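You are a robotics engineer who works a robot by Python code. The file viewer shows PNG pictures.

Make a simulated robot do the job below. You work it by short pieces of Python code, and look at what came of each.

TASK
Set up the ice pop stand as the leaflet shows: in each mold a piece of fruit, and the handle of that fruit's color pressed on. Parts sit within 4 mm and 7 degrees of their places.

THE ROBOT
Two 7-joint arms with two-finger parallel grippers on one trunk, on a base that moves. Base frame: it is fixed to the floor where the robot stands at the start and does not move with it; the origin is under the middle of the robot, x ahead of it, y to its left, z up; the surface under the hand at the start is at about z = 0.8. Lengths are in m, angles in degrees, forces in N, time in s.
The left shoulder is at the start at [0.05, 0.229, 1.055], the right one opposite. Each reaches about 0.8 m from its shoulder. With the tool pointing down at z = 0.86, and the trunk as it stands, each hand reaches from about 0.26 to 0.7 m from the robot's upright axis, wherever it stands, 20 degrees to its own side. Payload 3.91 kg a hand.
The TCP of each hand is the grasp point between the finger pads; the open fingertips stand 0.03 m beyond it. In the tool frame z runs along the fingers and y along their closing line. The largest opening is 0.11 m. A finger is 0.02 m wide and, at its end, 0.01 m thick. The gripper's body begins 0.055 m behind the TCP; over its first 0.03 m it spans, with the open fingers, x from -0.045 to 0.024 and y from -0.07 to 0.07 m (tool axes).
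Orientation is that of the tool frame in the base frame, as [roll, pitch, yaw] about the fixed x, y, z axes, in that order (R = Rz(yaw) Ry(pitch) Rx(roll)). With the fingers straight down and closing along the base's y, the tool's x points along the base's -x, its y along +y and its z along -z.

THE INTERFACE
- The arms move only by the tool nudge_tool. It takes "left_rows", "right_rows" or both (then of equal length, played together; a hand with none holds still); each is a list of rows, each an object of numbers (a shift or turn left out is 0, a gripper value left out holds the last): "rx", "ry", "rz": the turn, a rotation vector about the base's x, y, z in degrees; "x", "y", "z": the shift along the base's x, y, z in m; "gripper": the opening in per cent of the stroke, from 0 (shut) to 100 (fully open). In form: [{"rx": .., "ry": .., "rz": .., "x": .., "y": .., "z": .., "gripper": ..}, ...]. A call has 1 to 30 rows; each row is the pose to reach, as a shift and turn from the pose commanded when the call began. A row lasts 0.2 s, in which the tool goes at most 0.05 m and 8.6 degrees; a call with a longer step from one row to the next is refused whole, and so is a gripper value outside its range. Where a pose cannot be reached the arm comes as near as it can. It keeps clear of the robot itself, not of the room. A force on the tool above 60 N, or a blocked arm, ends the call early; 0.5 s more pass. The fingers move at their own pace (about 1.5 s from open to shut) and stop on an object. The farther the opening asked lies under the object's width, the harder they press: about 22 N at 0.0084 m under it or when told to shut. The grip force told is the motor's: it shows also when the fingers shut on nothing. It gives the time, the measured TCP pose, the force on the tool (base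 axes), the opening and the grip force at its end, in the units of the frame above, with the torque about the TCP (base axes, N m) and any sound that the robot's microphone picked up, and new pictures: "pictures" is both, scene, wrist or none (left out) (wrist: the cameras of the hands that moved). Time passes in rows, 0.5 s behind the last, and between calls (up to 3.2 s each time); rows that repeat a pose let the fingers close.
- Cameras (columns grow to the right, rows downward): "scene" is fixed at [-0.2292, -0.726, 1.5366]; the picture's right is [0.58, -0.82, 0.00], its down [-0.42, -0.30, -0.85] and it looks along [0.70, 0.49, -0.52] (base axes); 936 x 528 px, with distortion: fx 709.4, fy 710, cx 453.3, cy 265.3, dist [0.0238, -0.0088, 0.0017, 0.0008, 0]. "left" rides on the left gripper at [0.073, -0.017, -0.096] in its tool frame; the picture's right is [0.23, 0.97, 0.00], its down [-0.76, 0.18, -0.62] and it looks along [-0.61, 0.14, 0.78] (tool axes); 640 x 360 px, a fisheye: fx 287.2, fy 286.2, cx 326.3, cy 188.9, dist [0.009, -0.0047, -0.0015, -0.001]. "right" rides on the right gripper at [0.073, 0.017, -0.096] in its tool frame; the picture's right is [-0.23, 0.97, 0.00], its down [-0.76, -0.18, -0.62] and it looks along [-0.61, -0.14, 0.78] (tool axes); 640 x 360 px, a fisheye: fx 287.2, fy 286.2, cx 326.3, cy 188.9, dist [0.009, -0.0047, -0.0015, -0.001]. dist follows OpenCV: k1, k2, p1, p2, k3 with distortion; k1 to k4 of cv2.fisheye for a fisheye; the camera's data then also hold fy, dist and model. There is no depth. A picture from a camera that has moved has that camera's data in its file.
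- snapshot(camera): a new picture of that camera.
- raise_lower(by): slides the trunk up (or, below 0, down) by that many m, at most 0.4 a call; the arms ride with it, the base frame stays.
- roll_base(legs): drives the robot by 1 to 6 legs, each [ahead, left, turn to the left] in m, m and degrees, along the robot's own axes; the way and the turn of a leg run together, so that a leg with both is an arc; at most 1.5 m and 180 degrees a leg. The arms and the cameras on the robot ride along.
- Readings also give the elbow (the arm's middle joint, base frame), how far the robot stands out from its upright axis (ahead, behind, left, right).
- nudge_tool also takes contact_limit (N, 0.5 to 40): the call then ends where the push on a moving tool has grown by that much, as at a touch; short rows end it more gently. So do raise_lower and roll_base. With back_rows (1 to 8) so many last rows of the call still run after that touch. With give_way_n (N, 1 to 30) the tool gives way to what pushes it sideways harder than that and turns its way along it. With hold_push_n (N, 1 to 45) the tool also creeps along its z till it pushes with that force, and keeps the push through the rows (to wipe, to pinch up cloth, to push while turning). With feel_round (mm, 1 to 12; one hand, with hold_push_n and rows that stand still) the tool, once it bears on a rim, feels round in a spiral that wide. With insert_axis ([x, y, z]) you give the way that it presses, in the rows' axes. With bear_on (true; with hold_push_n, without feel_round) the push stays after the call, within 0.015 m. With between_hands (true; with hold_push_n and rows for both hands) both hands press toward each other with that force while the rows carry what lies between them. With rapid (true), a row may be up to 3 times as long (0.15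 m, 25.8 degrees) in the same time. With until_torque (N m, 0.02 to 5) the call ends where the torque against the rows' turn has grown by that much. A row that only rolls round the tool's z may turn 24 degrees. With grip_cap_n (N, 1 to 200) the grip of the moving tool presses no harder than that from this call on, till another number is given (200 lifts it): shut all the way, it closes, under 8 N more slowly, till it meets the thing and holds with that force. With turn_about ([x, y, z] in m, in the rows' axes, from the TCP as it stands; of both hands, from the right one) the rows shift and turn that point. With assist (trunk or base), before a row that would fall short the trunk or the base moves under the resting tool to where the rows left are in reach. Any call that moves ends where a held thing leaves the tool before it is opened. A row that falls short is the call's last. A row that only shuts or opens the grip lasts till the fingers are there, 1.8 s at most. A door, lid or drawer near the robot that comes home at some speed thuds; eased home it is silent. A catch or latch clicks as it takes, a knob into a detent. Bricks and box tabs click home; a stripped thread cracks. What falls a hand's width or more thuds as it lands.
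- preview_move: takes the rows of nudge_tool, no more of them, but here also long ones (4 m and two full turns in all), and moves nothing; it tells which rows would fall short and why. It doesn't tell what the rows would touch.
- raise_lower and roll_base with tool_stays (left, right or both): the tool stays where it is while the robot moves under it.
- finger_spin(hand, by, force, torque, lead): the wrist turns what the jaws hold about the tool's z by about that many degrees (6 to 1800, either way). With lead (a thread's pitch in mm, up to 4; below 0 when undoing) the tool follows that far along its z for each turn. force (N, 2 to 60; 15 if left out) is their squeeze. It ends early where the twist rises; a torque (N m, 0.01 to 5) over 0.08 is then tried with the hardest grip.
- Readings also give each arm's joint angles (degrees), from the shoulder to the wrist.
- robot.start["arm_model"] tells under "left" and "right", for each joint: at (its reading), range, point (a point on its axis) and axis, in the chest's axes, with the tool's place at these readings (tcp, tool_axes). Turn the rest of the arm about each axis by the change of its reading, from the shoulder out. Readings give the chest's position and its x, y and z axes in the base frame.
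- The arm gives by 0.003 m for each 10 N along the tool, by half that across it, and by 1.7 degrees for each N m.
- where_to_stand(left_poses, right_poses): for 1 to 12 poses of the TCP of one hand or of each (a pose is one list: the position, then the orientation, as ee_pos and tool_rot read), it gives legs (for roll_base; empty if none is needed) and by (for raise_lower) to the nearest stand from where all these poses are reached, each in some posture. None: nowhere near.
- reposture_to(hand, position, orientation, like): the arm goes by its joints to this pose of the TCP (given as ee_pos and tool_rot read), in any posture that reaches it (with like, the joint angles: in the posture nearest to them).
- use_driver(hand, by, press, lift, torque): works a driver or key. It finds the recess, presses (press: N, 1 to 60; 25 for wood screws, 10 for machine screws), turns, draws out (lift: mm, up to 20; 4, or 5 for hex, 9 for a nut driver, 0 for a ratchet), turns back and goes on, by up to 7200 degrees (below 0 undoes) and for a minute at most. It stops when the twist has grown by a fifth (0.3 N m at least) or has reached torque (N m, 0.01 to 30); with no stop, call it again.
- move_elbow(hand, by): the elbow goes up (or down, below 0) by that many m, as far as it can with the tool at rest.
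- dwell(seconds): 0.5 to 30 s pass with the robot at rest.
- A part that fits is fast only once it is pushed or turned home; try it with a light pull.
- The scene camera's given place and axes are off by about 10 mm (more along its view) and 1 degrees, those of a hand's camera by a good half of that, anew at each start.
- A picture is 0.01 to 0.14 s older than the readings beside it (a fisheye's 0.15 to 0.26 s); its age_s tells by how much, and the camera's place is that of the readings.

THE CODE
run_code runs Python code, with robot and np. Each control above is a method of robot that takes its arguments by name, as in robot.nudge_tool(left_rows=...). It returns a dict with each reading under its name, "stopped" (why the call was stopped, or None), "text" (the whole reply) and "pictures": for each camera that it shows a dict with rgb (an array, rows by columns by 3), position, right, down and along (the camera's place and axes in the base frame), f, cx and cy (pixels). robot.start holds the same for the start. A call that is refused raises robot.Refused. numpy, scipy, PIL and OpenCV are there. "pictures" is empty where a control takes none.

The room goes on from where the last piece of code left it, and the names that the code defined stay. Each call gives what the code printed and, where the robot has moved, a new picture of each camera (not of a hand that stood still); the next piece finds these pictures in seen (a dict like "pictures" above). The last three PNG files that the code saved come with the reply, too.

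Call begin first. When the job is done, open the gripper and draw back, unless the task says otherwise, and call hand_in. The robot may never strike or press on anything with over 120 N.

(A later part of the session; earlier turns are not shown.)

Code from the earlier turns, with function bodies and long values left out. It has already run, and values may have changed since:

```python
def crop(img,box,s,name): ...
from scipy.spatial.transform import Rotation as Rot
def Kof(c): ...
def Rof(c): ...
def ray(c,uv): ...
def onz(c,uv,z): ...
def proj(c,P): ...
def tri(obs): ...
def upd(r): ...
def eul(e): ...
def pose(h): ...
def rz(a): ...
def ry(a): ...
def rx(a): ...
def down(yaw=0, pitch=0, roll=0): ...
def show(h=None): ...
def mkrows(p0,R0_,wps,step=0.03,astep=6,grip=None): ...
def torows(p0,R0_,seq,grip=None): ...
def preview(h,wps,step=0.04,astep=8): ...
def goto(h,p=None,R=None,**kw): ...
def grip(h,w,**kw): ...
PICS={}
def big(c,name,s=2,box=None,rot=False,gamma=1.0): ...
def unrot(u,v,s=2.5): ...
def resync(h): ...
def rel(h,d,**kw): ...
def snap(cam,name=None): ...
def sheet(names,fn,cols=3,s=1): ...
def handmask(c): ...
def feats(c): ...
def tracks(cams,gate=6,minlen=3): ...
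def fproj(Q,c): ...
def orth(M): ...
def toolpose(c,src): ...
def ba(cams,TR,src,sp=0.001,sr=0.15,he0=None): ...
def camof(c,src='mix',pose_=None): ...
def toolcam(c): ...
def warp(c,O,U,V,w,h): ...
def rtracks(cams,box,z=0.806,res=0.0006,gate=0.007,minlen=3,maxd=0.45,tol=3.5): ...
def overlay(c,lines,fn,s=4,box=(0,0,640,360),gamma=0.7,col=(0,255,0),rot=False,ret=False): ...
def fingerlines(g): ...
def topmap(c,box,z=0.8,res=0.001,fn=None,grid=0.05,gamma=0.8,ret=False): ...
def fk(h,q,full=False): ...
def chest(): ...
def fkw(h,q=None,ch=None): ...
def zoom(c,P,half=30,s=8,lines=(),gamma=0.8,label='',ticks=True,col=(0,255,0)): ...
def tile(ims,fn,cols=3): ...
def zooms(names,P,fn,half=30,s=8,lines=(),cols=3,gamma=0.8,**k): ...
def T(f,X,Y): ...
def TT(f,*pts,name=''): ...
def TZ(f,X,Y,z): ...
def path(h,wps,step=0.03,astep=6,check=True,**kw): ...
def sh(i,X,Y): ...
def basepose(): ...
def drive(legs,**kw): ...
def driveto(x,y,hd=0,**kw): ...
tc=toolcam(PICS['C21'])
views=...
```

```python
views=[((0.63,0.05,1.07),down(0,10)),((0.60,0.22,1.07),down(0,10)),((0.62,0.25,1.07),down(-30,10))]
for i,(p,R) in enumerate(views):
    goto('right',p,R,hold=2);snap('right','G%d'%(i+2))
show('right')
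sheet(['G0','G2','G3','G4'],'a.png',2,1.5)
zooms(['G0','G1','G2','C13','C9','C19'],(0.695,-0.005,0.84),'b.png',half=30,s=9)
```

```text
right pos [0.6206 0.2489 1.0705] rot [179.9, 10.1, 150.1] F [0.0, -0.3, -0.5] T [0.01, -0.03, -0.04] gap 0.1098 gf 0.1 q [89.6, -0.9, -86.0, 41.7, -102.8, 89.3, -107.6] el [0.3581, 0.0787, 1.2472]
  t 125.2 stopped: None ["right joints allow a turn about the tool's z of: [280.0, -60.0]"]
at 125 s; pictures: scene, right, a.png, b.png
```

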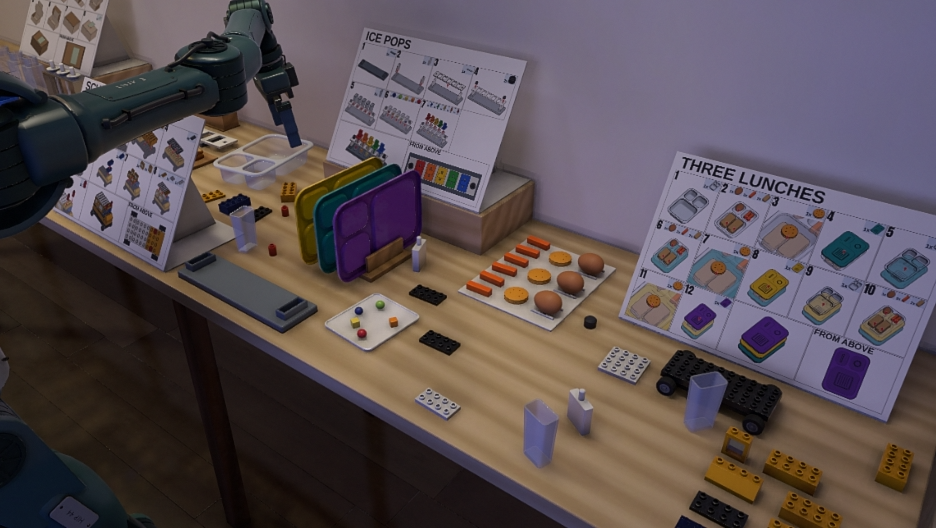

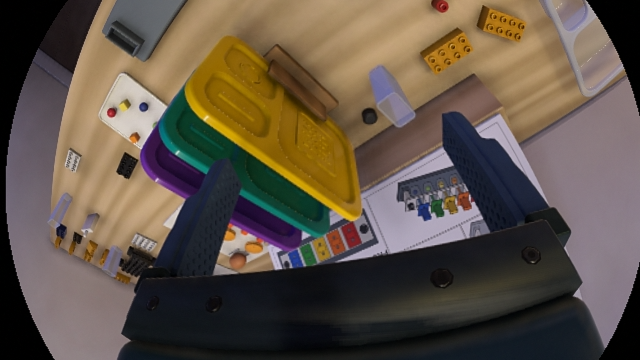

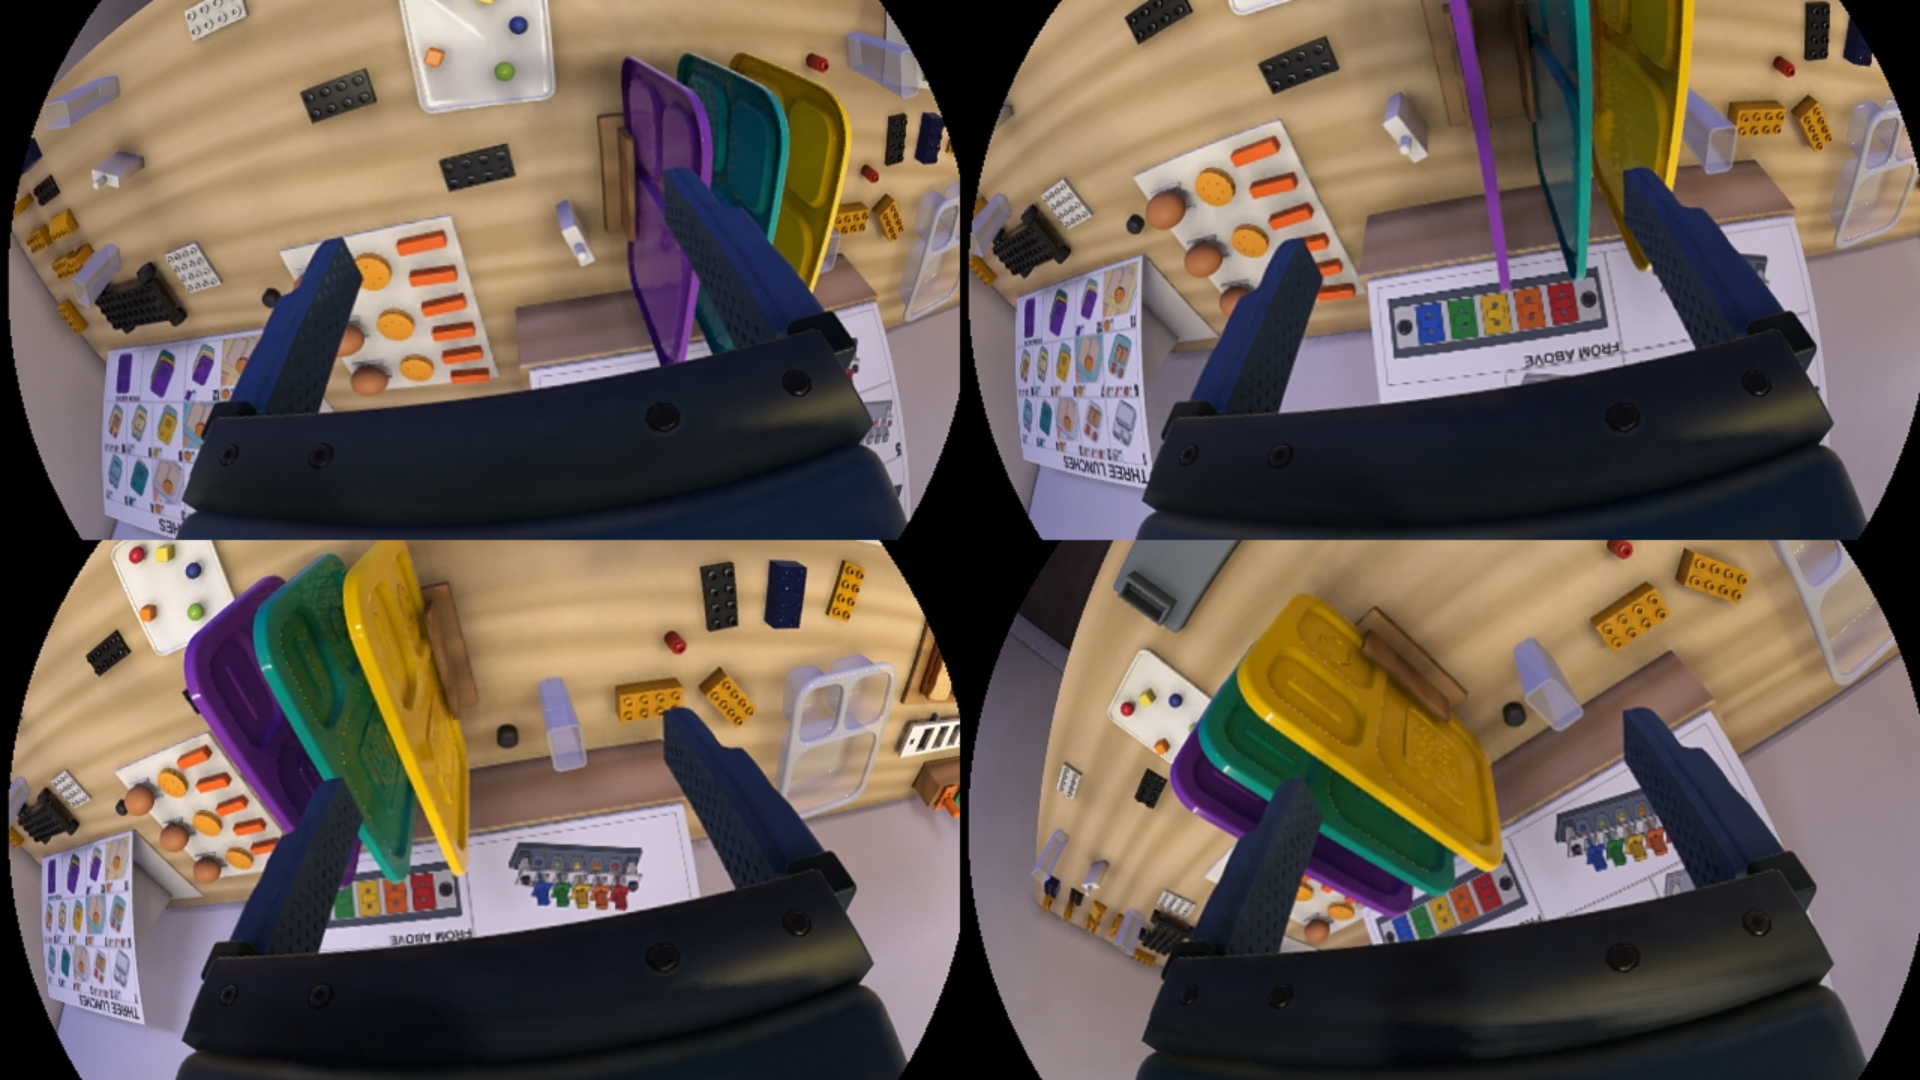

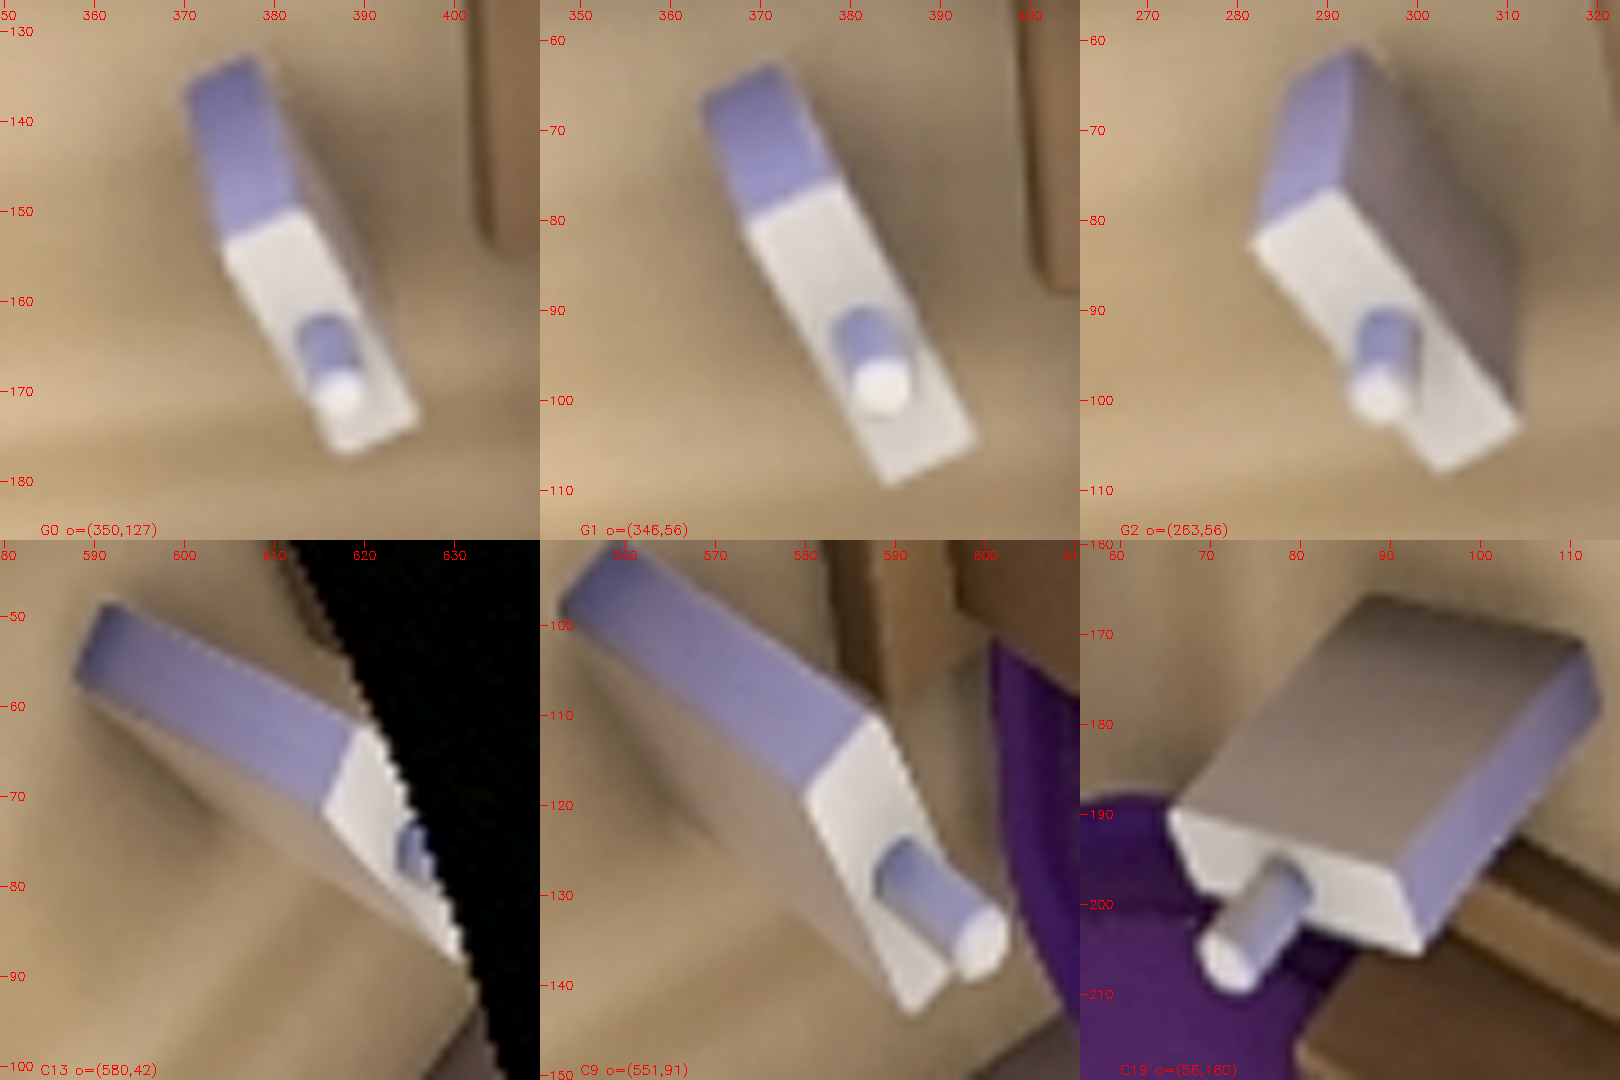

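```python
TT('b',(339,392),(882,383),(1378,396),name='pin after')
TT('b',(982,941),(1228,963),name='pin before')
a=TT('b',(222,240),(745,222),(1248,240),name='near-right after');TT('b',(322,806),(803,795),(1395,873),name='near-right before')
b=TT('b',(302,204),(840,178),(1336,184),name='near-left after');TT('b',(356,730),(875,711),(1424,957),name='near-left before')
c_=TT('b',(424,421),(979,441),(1522,427));d=TT('b',(341,461),(889,489),(1442,479))
print((a+b+c_+d)/4,np.degrees(np.arctan2(*(c_-b+d-a)[[1,0]])))
TT('b',(182,93),(699,100),(1290,86),name='bottom after');TT('b',(73,680),(556,606),(1588,643),name='bottom before')
G=[camof(PICS[k]) for k in ['G0','G2','G3','G4']]
def sh(X,Y): return G[int(Y//540)*2+int(X//960)],np.array([((X%960)+.5)/1.5-.5,((Y%540)+.5)/1.5-.5])
print('capB',tri([sh(507,736),sh(1514,714)]))
print('M4 top',tri([sh(568,747),sh(1561,705),sh(1718,151)]))
print('yellow far top',tri([sh(462,873),sh(1494,866)]))
print('yellow near top',tri([sh(352,620),sh(1248,698),sh(845,135)]))
print('purple near top',tri([sh(192,680),sh(1176,790),sh(708,135)]))
print('purple far top',tri([sh(1506,288),sh(1402,912),(camof(PICS['G1']),np.array([460,190.]))]))
print('box corner top L',tri([sh(684,800),sh(1714,704),sh(1795,213)]))
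print('box corner bottom L',tri([sh(660,735),sh(1673,651),sh(1755,160)]))
print('box corner top R',tri([sh(517,366),sh(1360,252)]))
print('box corner bottom R',tri([sh(516,308),sh(1369,216)]))
```

```text
pin after [ 0.6982 -0.0006  0.8683] maxerr px 0.7
pin before [ 0.6975 -0.0018  0.8673] maxerr px 0.3
near-right after [ 0.6797 -0.013   0.8525] maxerr px 0.7
near-right before [ 0.6801 -0.0132  0.8506] maxerr px 0.8
near-left after [ 0.6762 -0.0003  0.8516] maxerr px 0.3
near-left before [ 0.6742 -0.003   0.8528] maxerr px 0.3
 [0.7164 0.013  0.8543] maxerr px 0.4
 [0.7225 0.     0.8525] maxerr px 0.3
[ 0.6987 -0.0001  0.8527] 17.62496199874495
bottom after [ 0.681  -0.0126  0.8031] maxerr px 0.3
bottom before [ 0.6794 -0.0137  0.8033] maxerr px 0.6
capB (array([0.7728, 0.1999, 0.8053]), [array([-0.1,  0.3]), array([-0.1, -0.3])])
M4 top (array([0.7449, 0.2541, 0.8755]), [array([0.5, 1.3]), array([-0.7, -1. ]), array([-0.3, -0.2])])
yellow far top (array([0.7663, 0.1572, 0.9669]), [array([-0. ,  0.1]), array([-0. , -0.1])])
yellow near top (array([0.5653, 0.1636, 0.97  ]), [array([-0.8,  1.2]), array([3.2, 2.9]), array([ 0.7, -4.5])])
purple near top (array([0.5586, 0.0671, 0.9702]), [array([-1.1, -1.3]), array([2.9, 2.8]), array([ 0.6, -3.5])])
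purple far top (array([0.7648, 0.0558, 0.9648]), [array([1.2, 0.1]), array([-0.3,  0.1]), array([-0.8, -0. ])])
box corner top L (array([0.8209, 0.3594, 0.8896]), [array([1.3, 0.4]), array([-0.9,  0.3]), array([-0.5, -0.3])])
box corner bottom L (array([0.8207, 0.3646, 0.7961]), [array([1.1, 2.5]), array([-1.3, -1.5]), array([-0.6, -0.8])])
box corner top R (array([ 0.7808, -0.0695,  0.8949]), [array([ 2.9, -7.1]), array([-3. ,  7.9])])
box corner bottom R (array([ 0.803 , -0.0753,  0.8025]), [array([-0.,  0.]), array([ 0., -0.])])
at 125 s; pictures: none, as the robot has not moved
```

```python
ZT=0.802
OBS={}
def obox(name,c,half,yaw=0,R=None): OBS[name]=(np.array(c,float),np.array(half,float),(R if R is not None else rz(yaw)))
def slab(name,p0,p1,p2,th=0.003):
    p0,p1,p2=map(np.array,(p0,p1,p2));u=p1-p0;v=p2-p0;v=v-u*(u@v)/(u@u);n_=np.cross(u,v)
    M=np.array([a/np.linalg.norm(a) for a in (u,v,n_)]).T
    OBS[name]=(p0+u/2+v/2,np.array([np.linalg.norm(u)/2,np.linalg.norm(v)/2,th]),Rot.from_matrix(M))
slab('bus',(0.395,0.380,0.802),(0.412,0.81,0.802),(0.546,0.376,1.070),0.002)
slab('busback',(0.50,0.43,0.802),(0.515,0.76,0.802),(0.50,0.43,0.98),0.01)
obox('lids',(0.662,0.110,0.888),(0.109,0.056,0.088),-2.5)
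obox('box',(0.925,0.14,0.847),(0.112,0.222,0.045),-2.2)
slab('popleaf',(0.806,-0.07,0.89),(0.823,0.36,0.89),(0.96,-0.075,1.16),0.003)
slab('lunchleaf',(0.765,-0.39,0.802),(0.748,-0.82,0.802),(0.92,-0.396,1.07),0.003)
obox('wall',(1.53,0.4,1.2),(0.5,3,1.2),-2.2)
obox('table',(0.705,0.4,0.752),(0.33,3,0.05),-2.2)
obox('M1',(0.402,-0.4305,0.844),(0.0225,0.014,0.042),68)
obox('M2',(0.585,-0.59,0.844),(0.025,0.025,0.042),0)
obox('M3',(0.548,0.33,0.844),(0.024,0.016,0.042),0)
obox('M4',(0.74,0.253,0.844),(0.024,0.016,0.042),0)
obox('postB',(0.6985,-0.0005,0.835),(0.022,0.007,0.033),17.6)
def boxpts(lo,hi,d=0.008):
    ax=[np.linspace(a,b,max(2,int(np.ceil((b-a)/d))+1)) for a,b in zip(lo,hi)]
    G_=np.stack(np.meshgrid(*ax,indexing='ij'),-1).reshape(-1,3)
    on=np.zeros(len(G_),bool)
    for k in range(3): on|=np.isclose(G_[:,k],lo[k])|np.isclose(G_[:,k],hi[k])
    return G_[on]
def handpts(g,h='right'):
    s=1 if h=='right' else -1;w=max(0.058,g/2+0.016);D_={}
    f=np.vstack([boxpts((-0.01,g/2,0.008),(0.01,g/2+0.011,0.03),0.004),boxpts((-0.01,g/2,-0.055),(0.01,g/2+0.016,0.008),0.005)])
    D_['finger']=np.vstack([f,f*[1,-1,1]])
    D_['housing']=boxpts((-0.045,-w,-0.085),(0.024,w,-0.055))
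    D_['palm']=boxpts((-0.047,-0.062,-0.125),(0.035,0.062,-0.085))
    D_['wrist']=boxpts((-0.045,-0.045,-0.24),(0.045,0.045,-0.125),0.012)
    D_['camera']=np.vstack([boxpts((0.062,-0.008,-0.135),(0.108,0.045,-0.082)),boxpts((0.03,-0.01,-0.15),(0.08,0.035,-0.115))])*[1,s,1]
    return D_
def boxdist(P,o):
    c,hf,R=o;q=np.abs(R.inv().apply(P-c))-hf
    return np.linalg.norm(np.maximum(q,0),axis=1)+np.minimum(q.max(1),0)
def clear(p,R,g,h='right',skip=(),n=4,pr=True):
    res=[]
    for k,P in handpts(g,h).items():
        W=R.apply(P)+p
        for nme,o in OBS.items():
            if nme not in skip: res.append((round(float(boxdist(W,o).min())*1000),k,nme))
    res.sort()
    if pr: print('clear mm',res[:n])
    return res[0]
def armclear(h='right',q=None,ch=None):
    p,T_,pts=fkw(h,q,ch);res=[]
    for nm,a,b,rad in (('upper',pts[1],pts[3],0.06),('fore',pts[3],pts[5],0.055)):
        W=np.linspace(a,b,15)
        for nme,o in OBS.items(): res.append((round((float(boxdist(W,o).min())-rad)*1000),nm,nme))
    res.sort();print('arm clear',h,res[:3])
goto('right',(0.50,0.12,1.10),down(-30,0))
goto('right',(0.45,0.0,1.10),down(-40,0))
driveto(0.03,0.03,0)
PA=np.array([0.4905,-0.4482]);yA=57.2-180
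clear(np.r_[PA,0.857],down(yA),0.04)
path('right',[((0.47,-0.35,1.05),down(-90)),(np.r_[PA,0.95],down(yA))],grip=45/1.1,hold=2)
snap('right','H0');show('right');armclear()
def rect(cx,cy,z,a,b,yaw):
    return np.array([cx,cy,z])+rz(yaw).apply([[a/2,b/2,0],[-a/2,b/2,0],[-a/2,-b/2,0],[a/2,-b/2,0],[a/2,b/2,0]])
def circ(cx,cy,z,r,n=24):
    t=np.linspace(0,2*np.pi,n+1);return np.c_[cx+r*np.cos(t),cy+r*np.sin(t),np.full(n+1,z)]
def postlines(cx,cy,z0,yaw):
    a=rect(cx,cy,z0,0.044,0.014,yaw);b=rect(cx,cy,z0+0.05,0.044,0.014,yaw)
    return [a,b,circ(cx,cy,z0+0.066,0.0037)]
zooms(['H0'],np.r_[PA,0.84],'a.png',half=60,s=8,lines=postlines(*PA,ZT,yA),cols=1)
```

```text
base [0.0286 0.0347 0.2   ] out [0.506, 0.295, 0.69, 0.548] chest [0.0302, 0.0338, 1.2463] stopped None []
clear mm [(25, 'finger', 'table'), (28, 'housing', 'M1'), (37, 'finger', 'M1'), (56, 'palm', 'M1')]
right pos [ 0.4914 -0.4471  0.9503] rot [180.0, 0.1, 57.0] F [0.7, 0.8, 0.2] T [0.05, 0.0, -0.02] gap 0.0455 gf 0.1 q [68.3, 70.1, -80.3, 80.3, -95.5, 78.3, -46.7] el [0.1997, -0.4807, 1.2032]
  t 135.6 stopped: None ["right joints allow a turn about the tool's z of: [220.0, -120.0]"]
arm clear right [(210, 'fore', 'M1'), (234, 'fore', 'M2'), (283, 'fore', 'table')]
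at 136 s; pictures: scene, right, left, a.png
```

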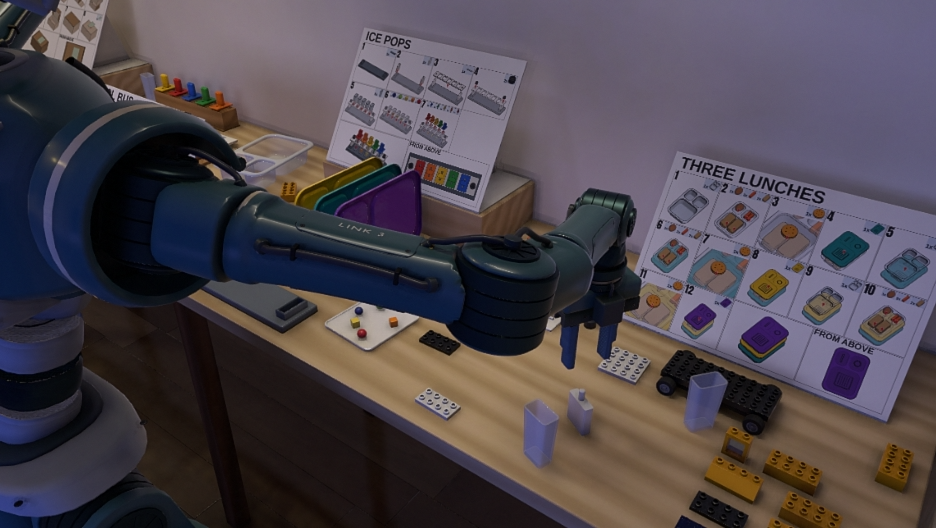

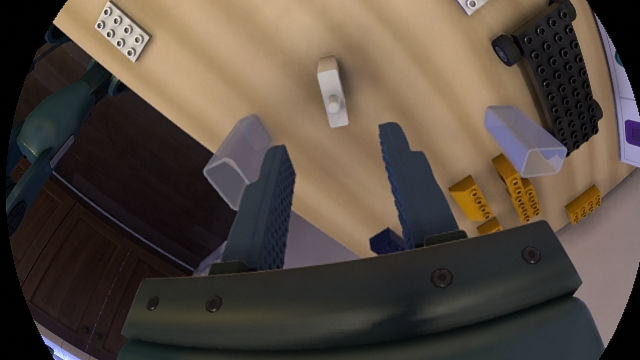

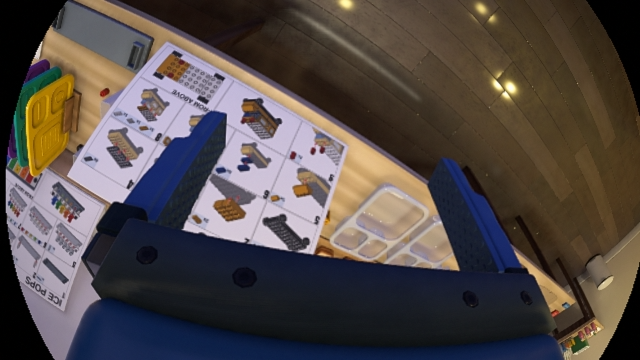

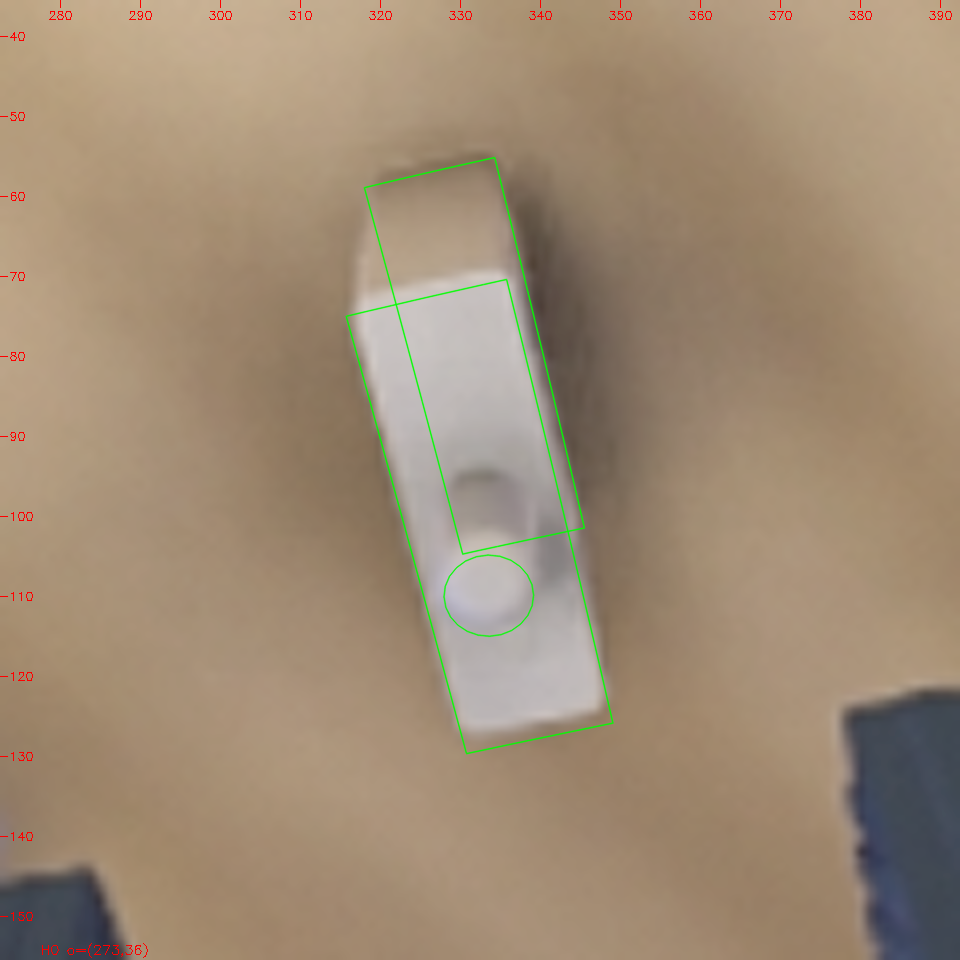

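```python
goto('right',np.r_[PA+[0.0003,0.0005],0.885],down(yA))
goto('right',np.r_[PA+[0.0003,0.0005],0.857],down(yA),step=0.008,contact_limit=6,hold=1,verbose=True)
snap('right','H1')
grip('right',0.0)
snap('right','H2')
rel('right',(0,0,0.05),step=0.012,hold=1,verbose=True)
snap('right','H3')
zooms(['H1','H2'],np.r_[PA,0.84],'a.png',half=(70,95),s=5,lines=postlines(*PA,ZT,yA),cols=2)
```

```text
right pos [ 0.491  -0.4464  0.857 ] rot [-179.9, 0.1, 57.0] F [-0.2, -0.6, -0.4] T [-0.04, 0.0, -0.02] gap 0.0455 gf 0.0 q [61.9, 63.7, -86.5, 70.7, -94.8, 65.6, -49.2] el [0.2175, -0.4631, 1.1695]
  t 138.0 stopped: None ["right joints allow a turn about the tool's z of: [220.0, -120.0]"]
  err mm [-0.2 -1.3  0. ] deg 0.25
right pos [ 0.4909 -0.4462  0.8571] rot [-179.9, 0.1, 57.1] F [0.0, -0.8, -0.8] T [0.0, 0.0, -0.01] gap 0.0129 gf 21.2 q [61.9, 63.7, -86.5, 70.8, -94.9, 65.6, -49.1] el [0.2179, -0.4632, 1.1729]
  t 139.2 stopped: None ["right joints allow a turn about the tool's z of: [220.0, -120.0]"]
right pos [ 0.4919 -0.4468  0.9063] rot [-179.9, 0.1, 57.1] F [0.2, -0.2, -0.4] T [0.05, -0.02, -0.02] gap 0.0129 gf 21.6 q [66.3, 67.3, -84.5, 76.0, -95.0, 72.0, -47.8] el [0.2101, -0.4712, 1.1895]
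  t 140.7 stopped: None ["right joints allow a turn about the tool's z of: [220.0, -120.0]"]
  err mm [-1.1 -0.9  0.7] deg 0.17
at 141 s; pictures: scene, right, a.png
```

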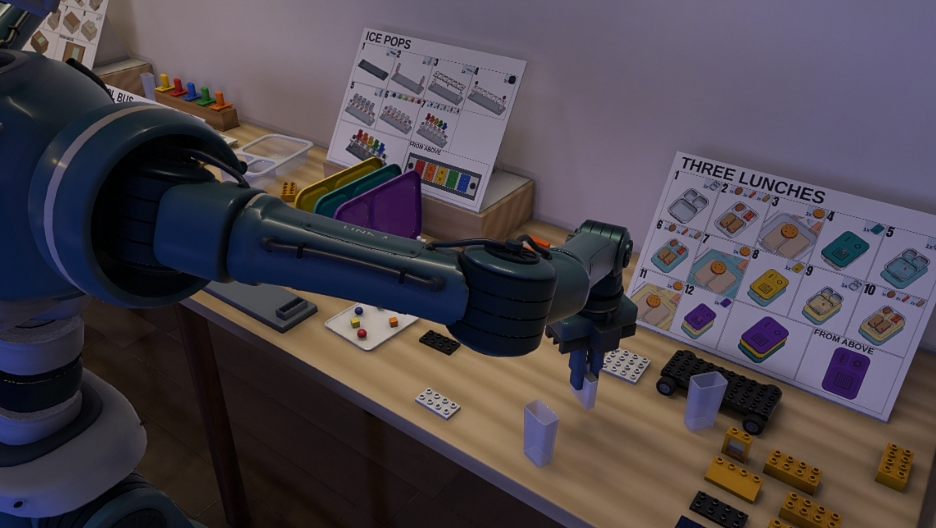

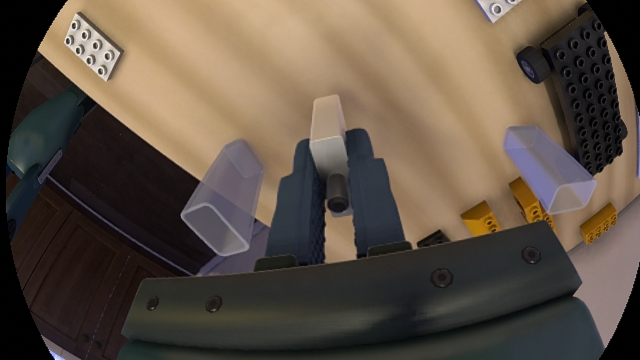

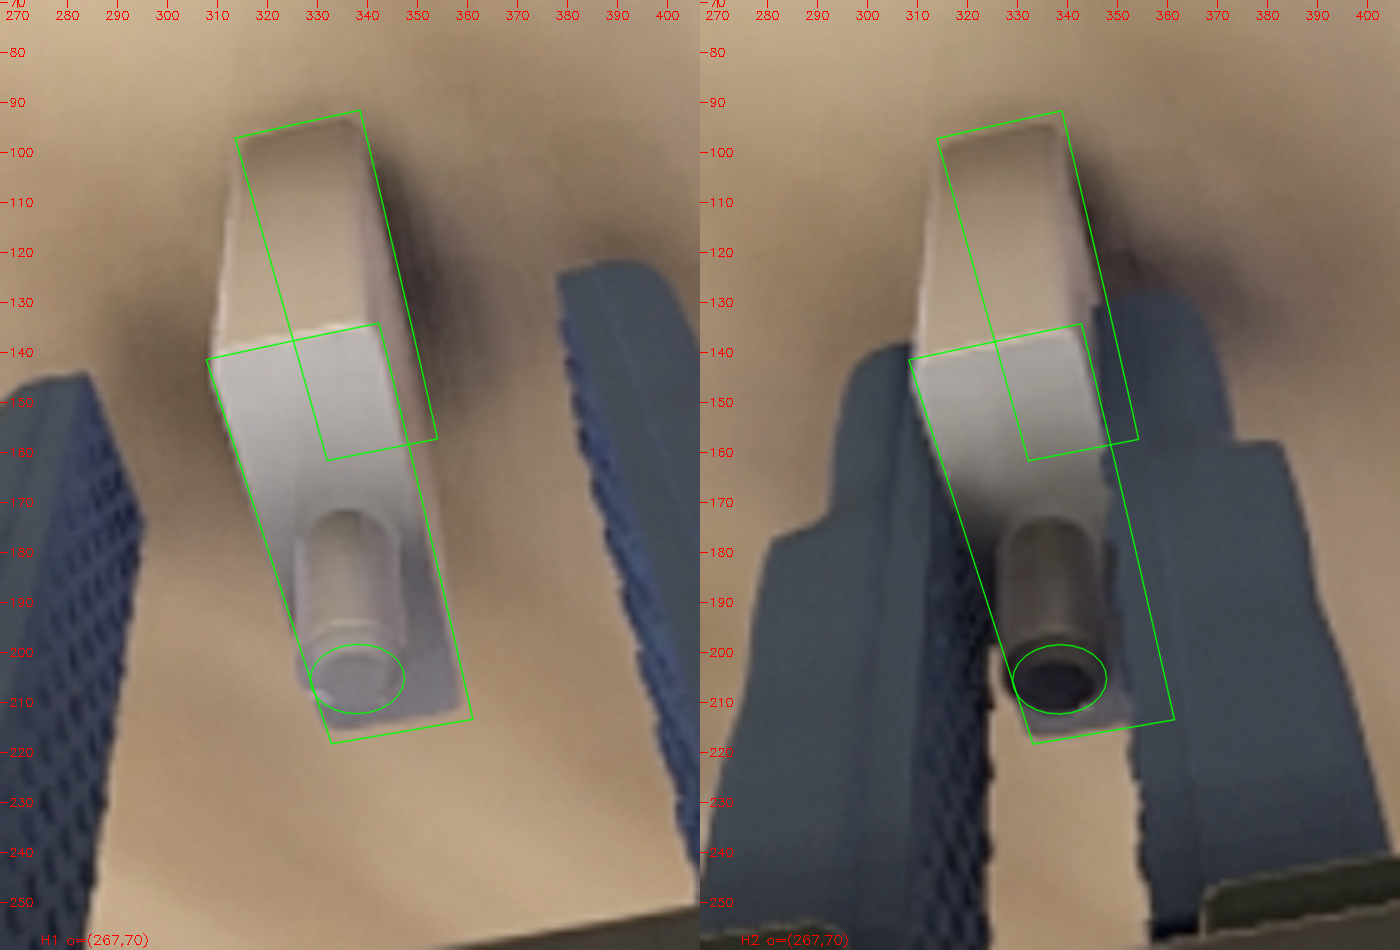

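```python
c=camof(PICS['H2'])
def totool(c,P): return c['R'].inv().apply(np.array(P)-c['P'])
def toworld(c,P): return c['R'].apply(np.array(P))+c['P']
held=totool(c,np.r_[PA,ZT]);print('post bottom in tool',held)
held[1]=0
def postT(b,R=Rot.identity()):
    L=postlines(0,0,0,0)
    return [R.apply(l*[-1,1,-1])+b for l in L]
SR=np.array([0.4356,0.0791]);SL=np.array([0.4439,0.3333]);YB=-1.87
def socklines(S,yaw=None):
    yaw=YB if yaw is None else yaw
    return [rect(*S,0.8162,0.0525,0.0228,yaw),rect(*S,0.829,0.0525,0.0228,yaw),rect(*S,0.829,0.047,0.017,yaw)]
R=down(YB)
tgt=np.r_[SR,0.840]-R.apply(held);print(tgt)
clear(tgt-[0,0,0.024],R,0.03)
path('right',[(np.r_[PA,1.0],None),((0.45,-0.25,1.0),down(-60)),(tgt+[0,0,0.06],R),(tgt,R)],hold=2)
c=camof(snap('right','H4'));show('right')
zooms(['H4'],np.r_[SR,0.83],'a.png',half=(55,65),s=9,lines=socklines(SR)+[toworld(c,l) for l in postT(held)],cols=1)
zooms(['H4'],np.r_[SR,0.83],'b.png',half=(55,65),s=9,cols=1)
```

```text
post bottom in tool [-0.0016  0.0011  0.0548]
[0.434  0.0792 0.8948]
clear mm [(39, 'finger', 'table'), (70, 'palm', 'lids'), (72, 'housing', 'lids'), (75, 'wrist', 'lids')]
right pos [0.4353 0.0811 0.8945] rot [-180.0, 0.2, 178.0] F [-0.1, -0.3, -1.3] T [-0.03, -0.01, 0.02] gap 0.0129 gf 22.3 q [69.5, 6.2, -95.4, 84.8, -109.9, 80.9, -96.7] el [0.3705, -0.2058, 1.1383]
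  t 147.4 stopped: None ["right joints allow a turn about the tool's z of: [300.0, -70.0]"]
at 147 s; pictures: scene, right, a.png, b.png
```

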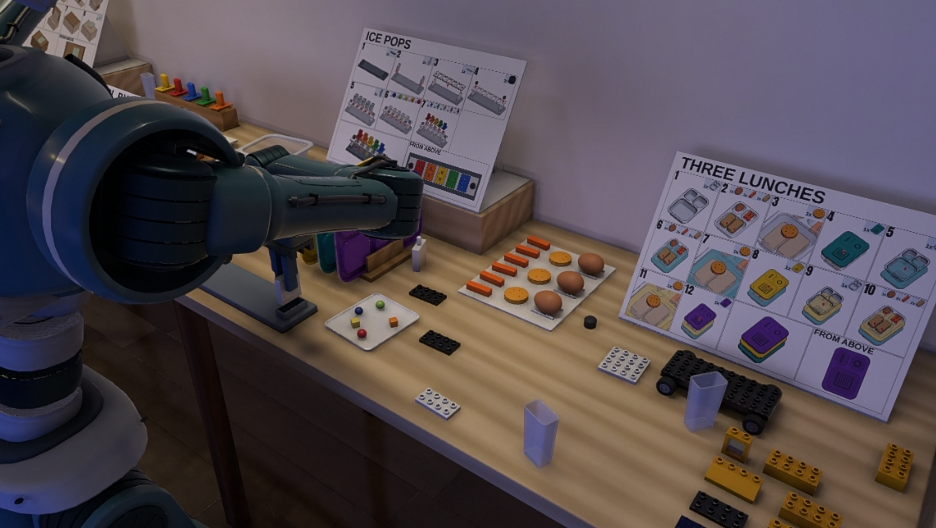

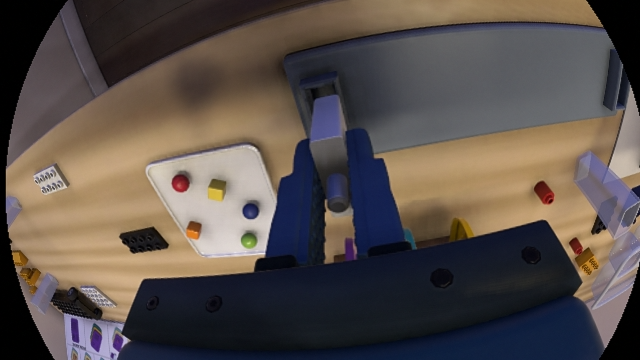

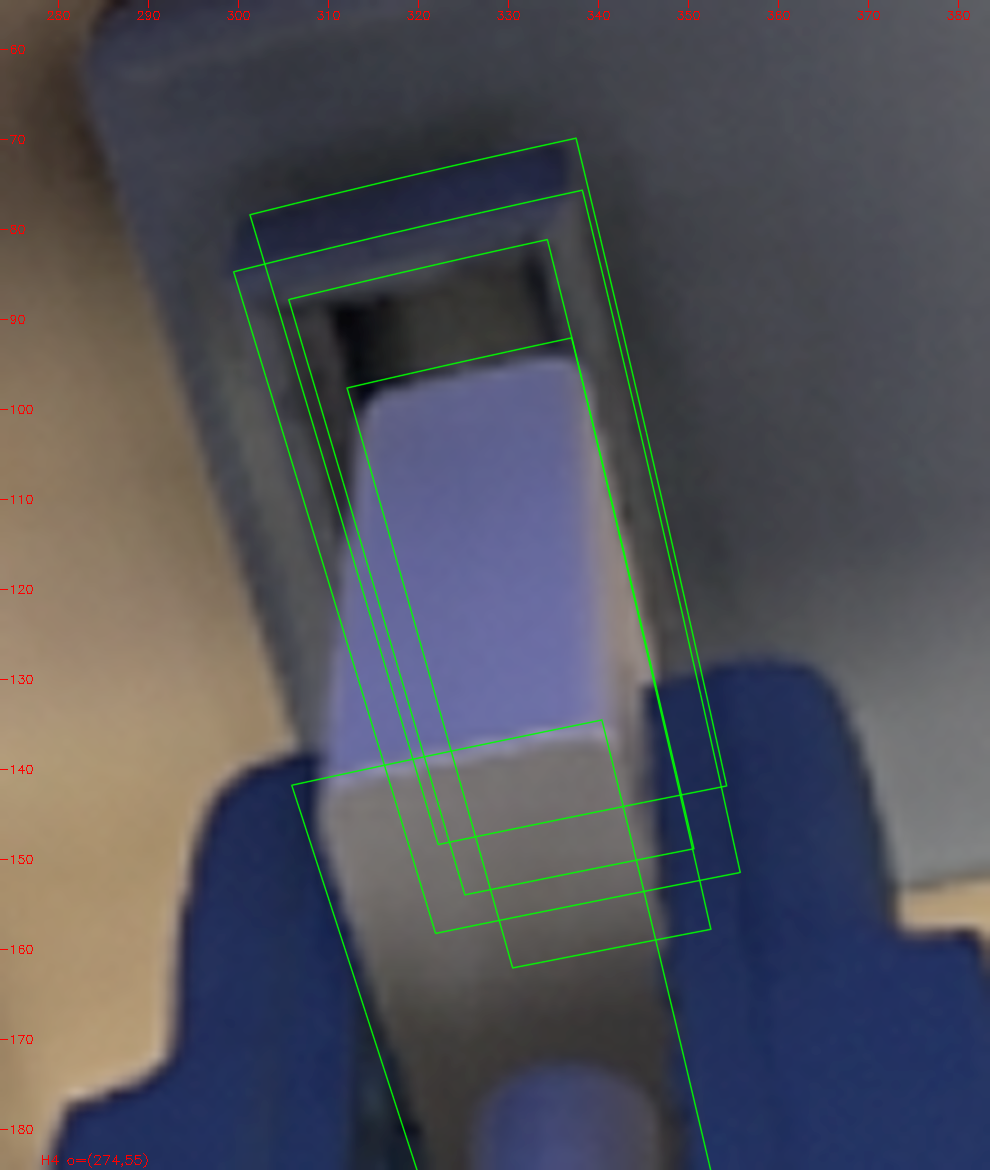

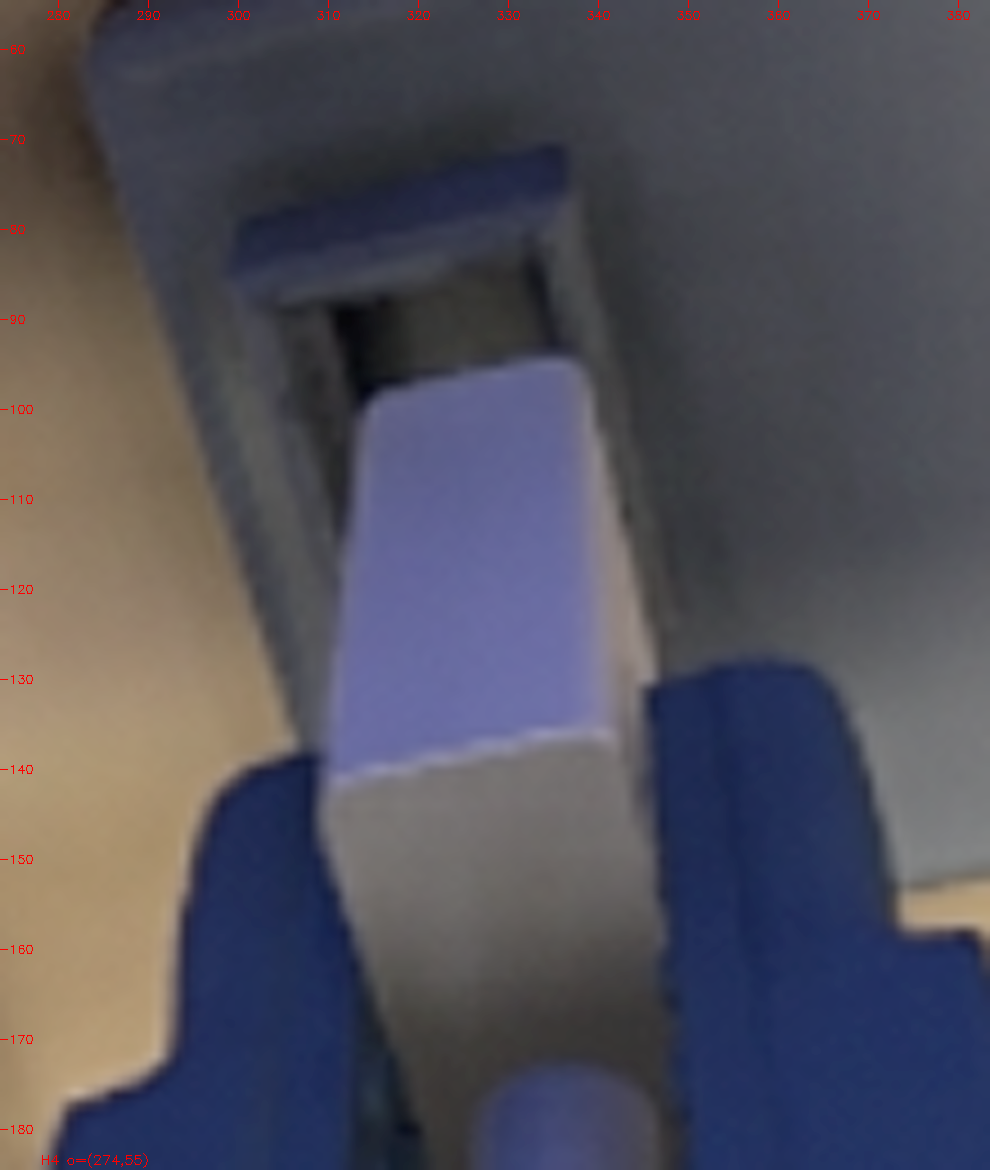

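```python
held=np.array([-0.0018,0.0008,0.0548])
d=np.r_[SR+[0.0003,-0.0006],0]-toworld(c,held);d[2]=0;print(d)
rel('right',d+[0,0,-0.007],hold=2)
c=camof(snap('right','H5'));show('right');print(toworld(c,held))
zooms(['H5'],np.r_[SR,0.83],'a.png',half=(45,50),s=10,lines=socklines(SR)+[toworld(c,l) for l in postT(held)],cols=1,gamma=0.6)
```

```text
[-0.0018 -0.0033  0.    ]
right pos [0.4328 0.0775 0.888 ] rot [-180.0, 0.1, 178.0] F [0.0, 0.5, 0.1] T [0.01, 0.01, 0.0] gap 0.0129 gf 22.5 q [68.9, 6.7, -96.0, 85.0, -110.6, 80.1, -96.6] el [0.3693, -0.2108, 1.1374]
  t 148.1 stopped: None ["right joints allow a turn about the tool's z of: [300.0, -70.0]"]
[0.4353 0.0775 0.8332]
at 148 s; pictures: scene, right, a.png
```

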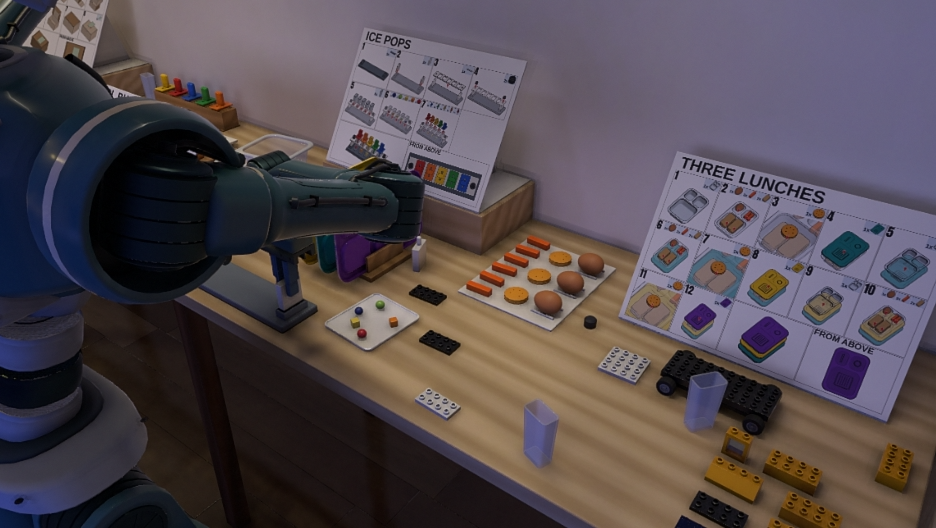

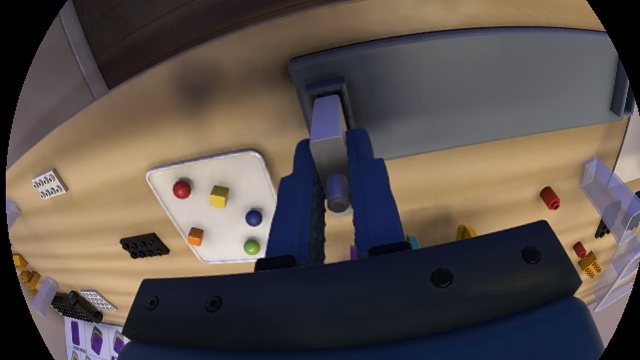

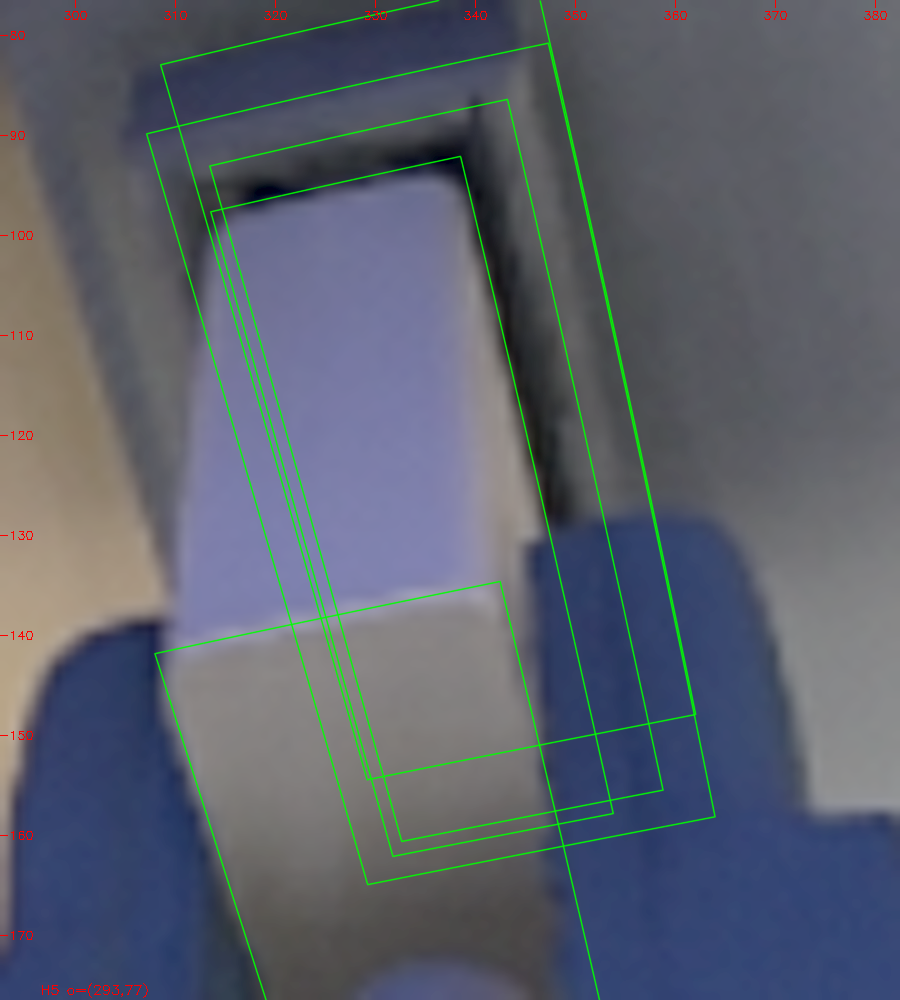

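```python
r=rel('right',(0,0,-0.021),step=0.002,contact_limit=8,verbose=True)
c=camof(snap('right','H6'));print(toworld(c,held))
zooms(['H6'],np.r_[SR,0.83],'a.png',half=(45,50),s=8,cols=1,gamma=0.6)
```

```text
right pos [0.4344 0.077  0.8713] rot [-180.0, 0.2, 178.0] F [0.2, -0.6, 0.7] T [-0.03, 0.01, 0.0] gap 0.0129 gf 22.2 q [67.5, 6.3, -97.1, 83.1, -111.7, 78.3, -97.3] el [0.3645, -0.2102, 1.1293]
  t 151.2 stopped: stopped in row 11 (right hand): the force on the tool changed by as much as was asked; the commanded pose now lies on the row's line, as far along as the tool got ["right joints allow a turn about the tool's z of: [300.0, -70.0]", "stopped in row 11 (right hand): the force on the tool changed by as much as was asked; the commanded pose now lies on the row's line, as far along as the tool got"]
  err mm [-2.1 -1.2 -4.5] deg 0.24
[0.4362 0.0784 0.8163]
at 151 s; pictures: scene, right, a.png
```

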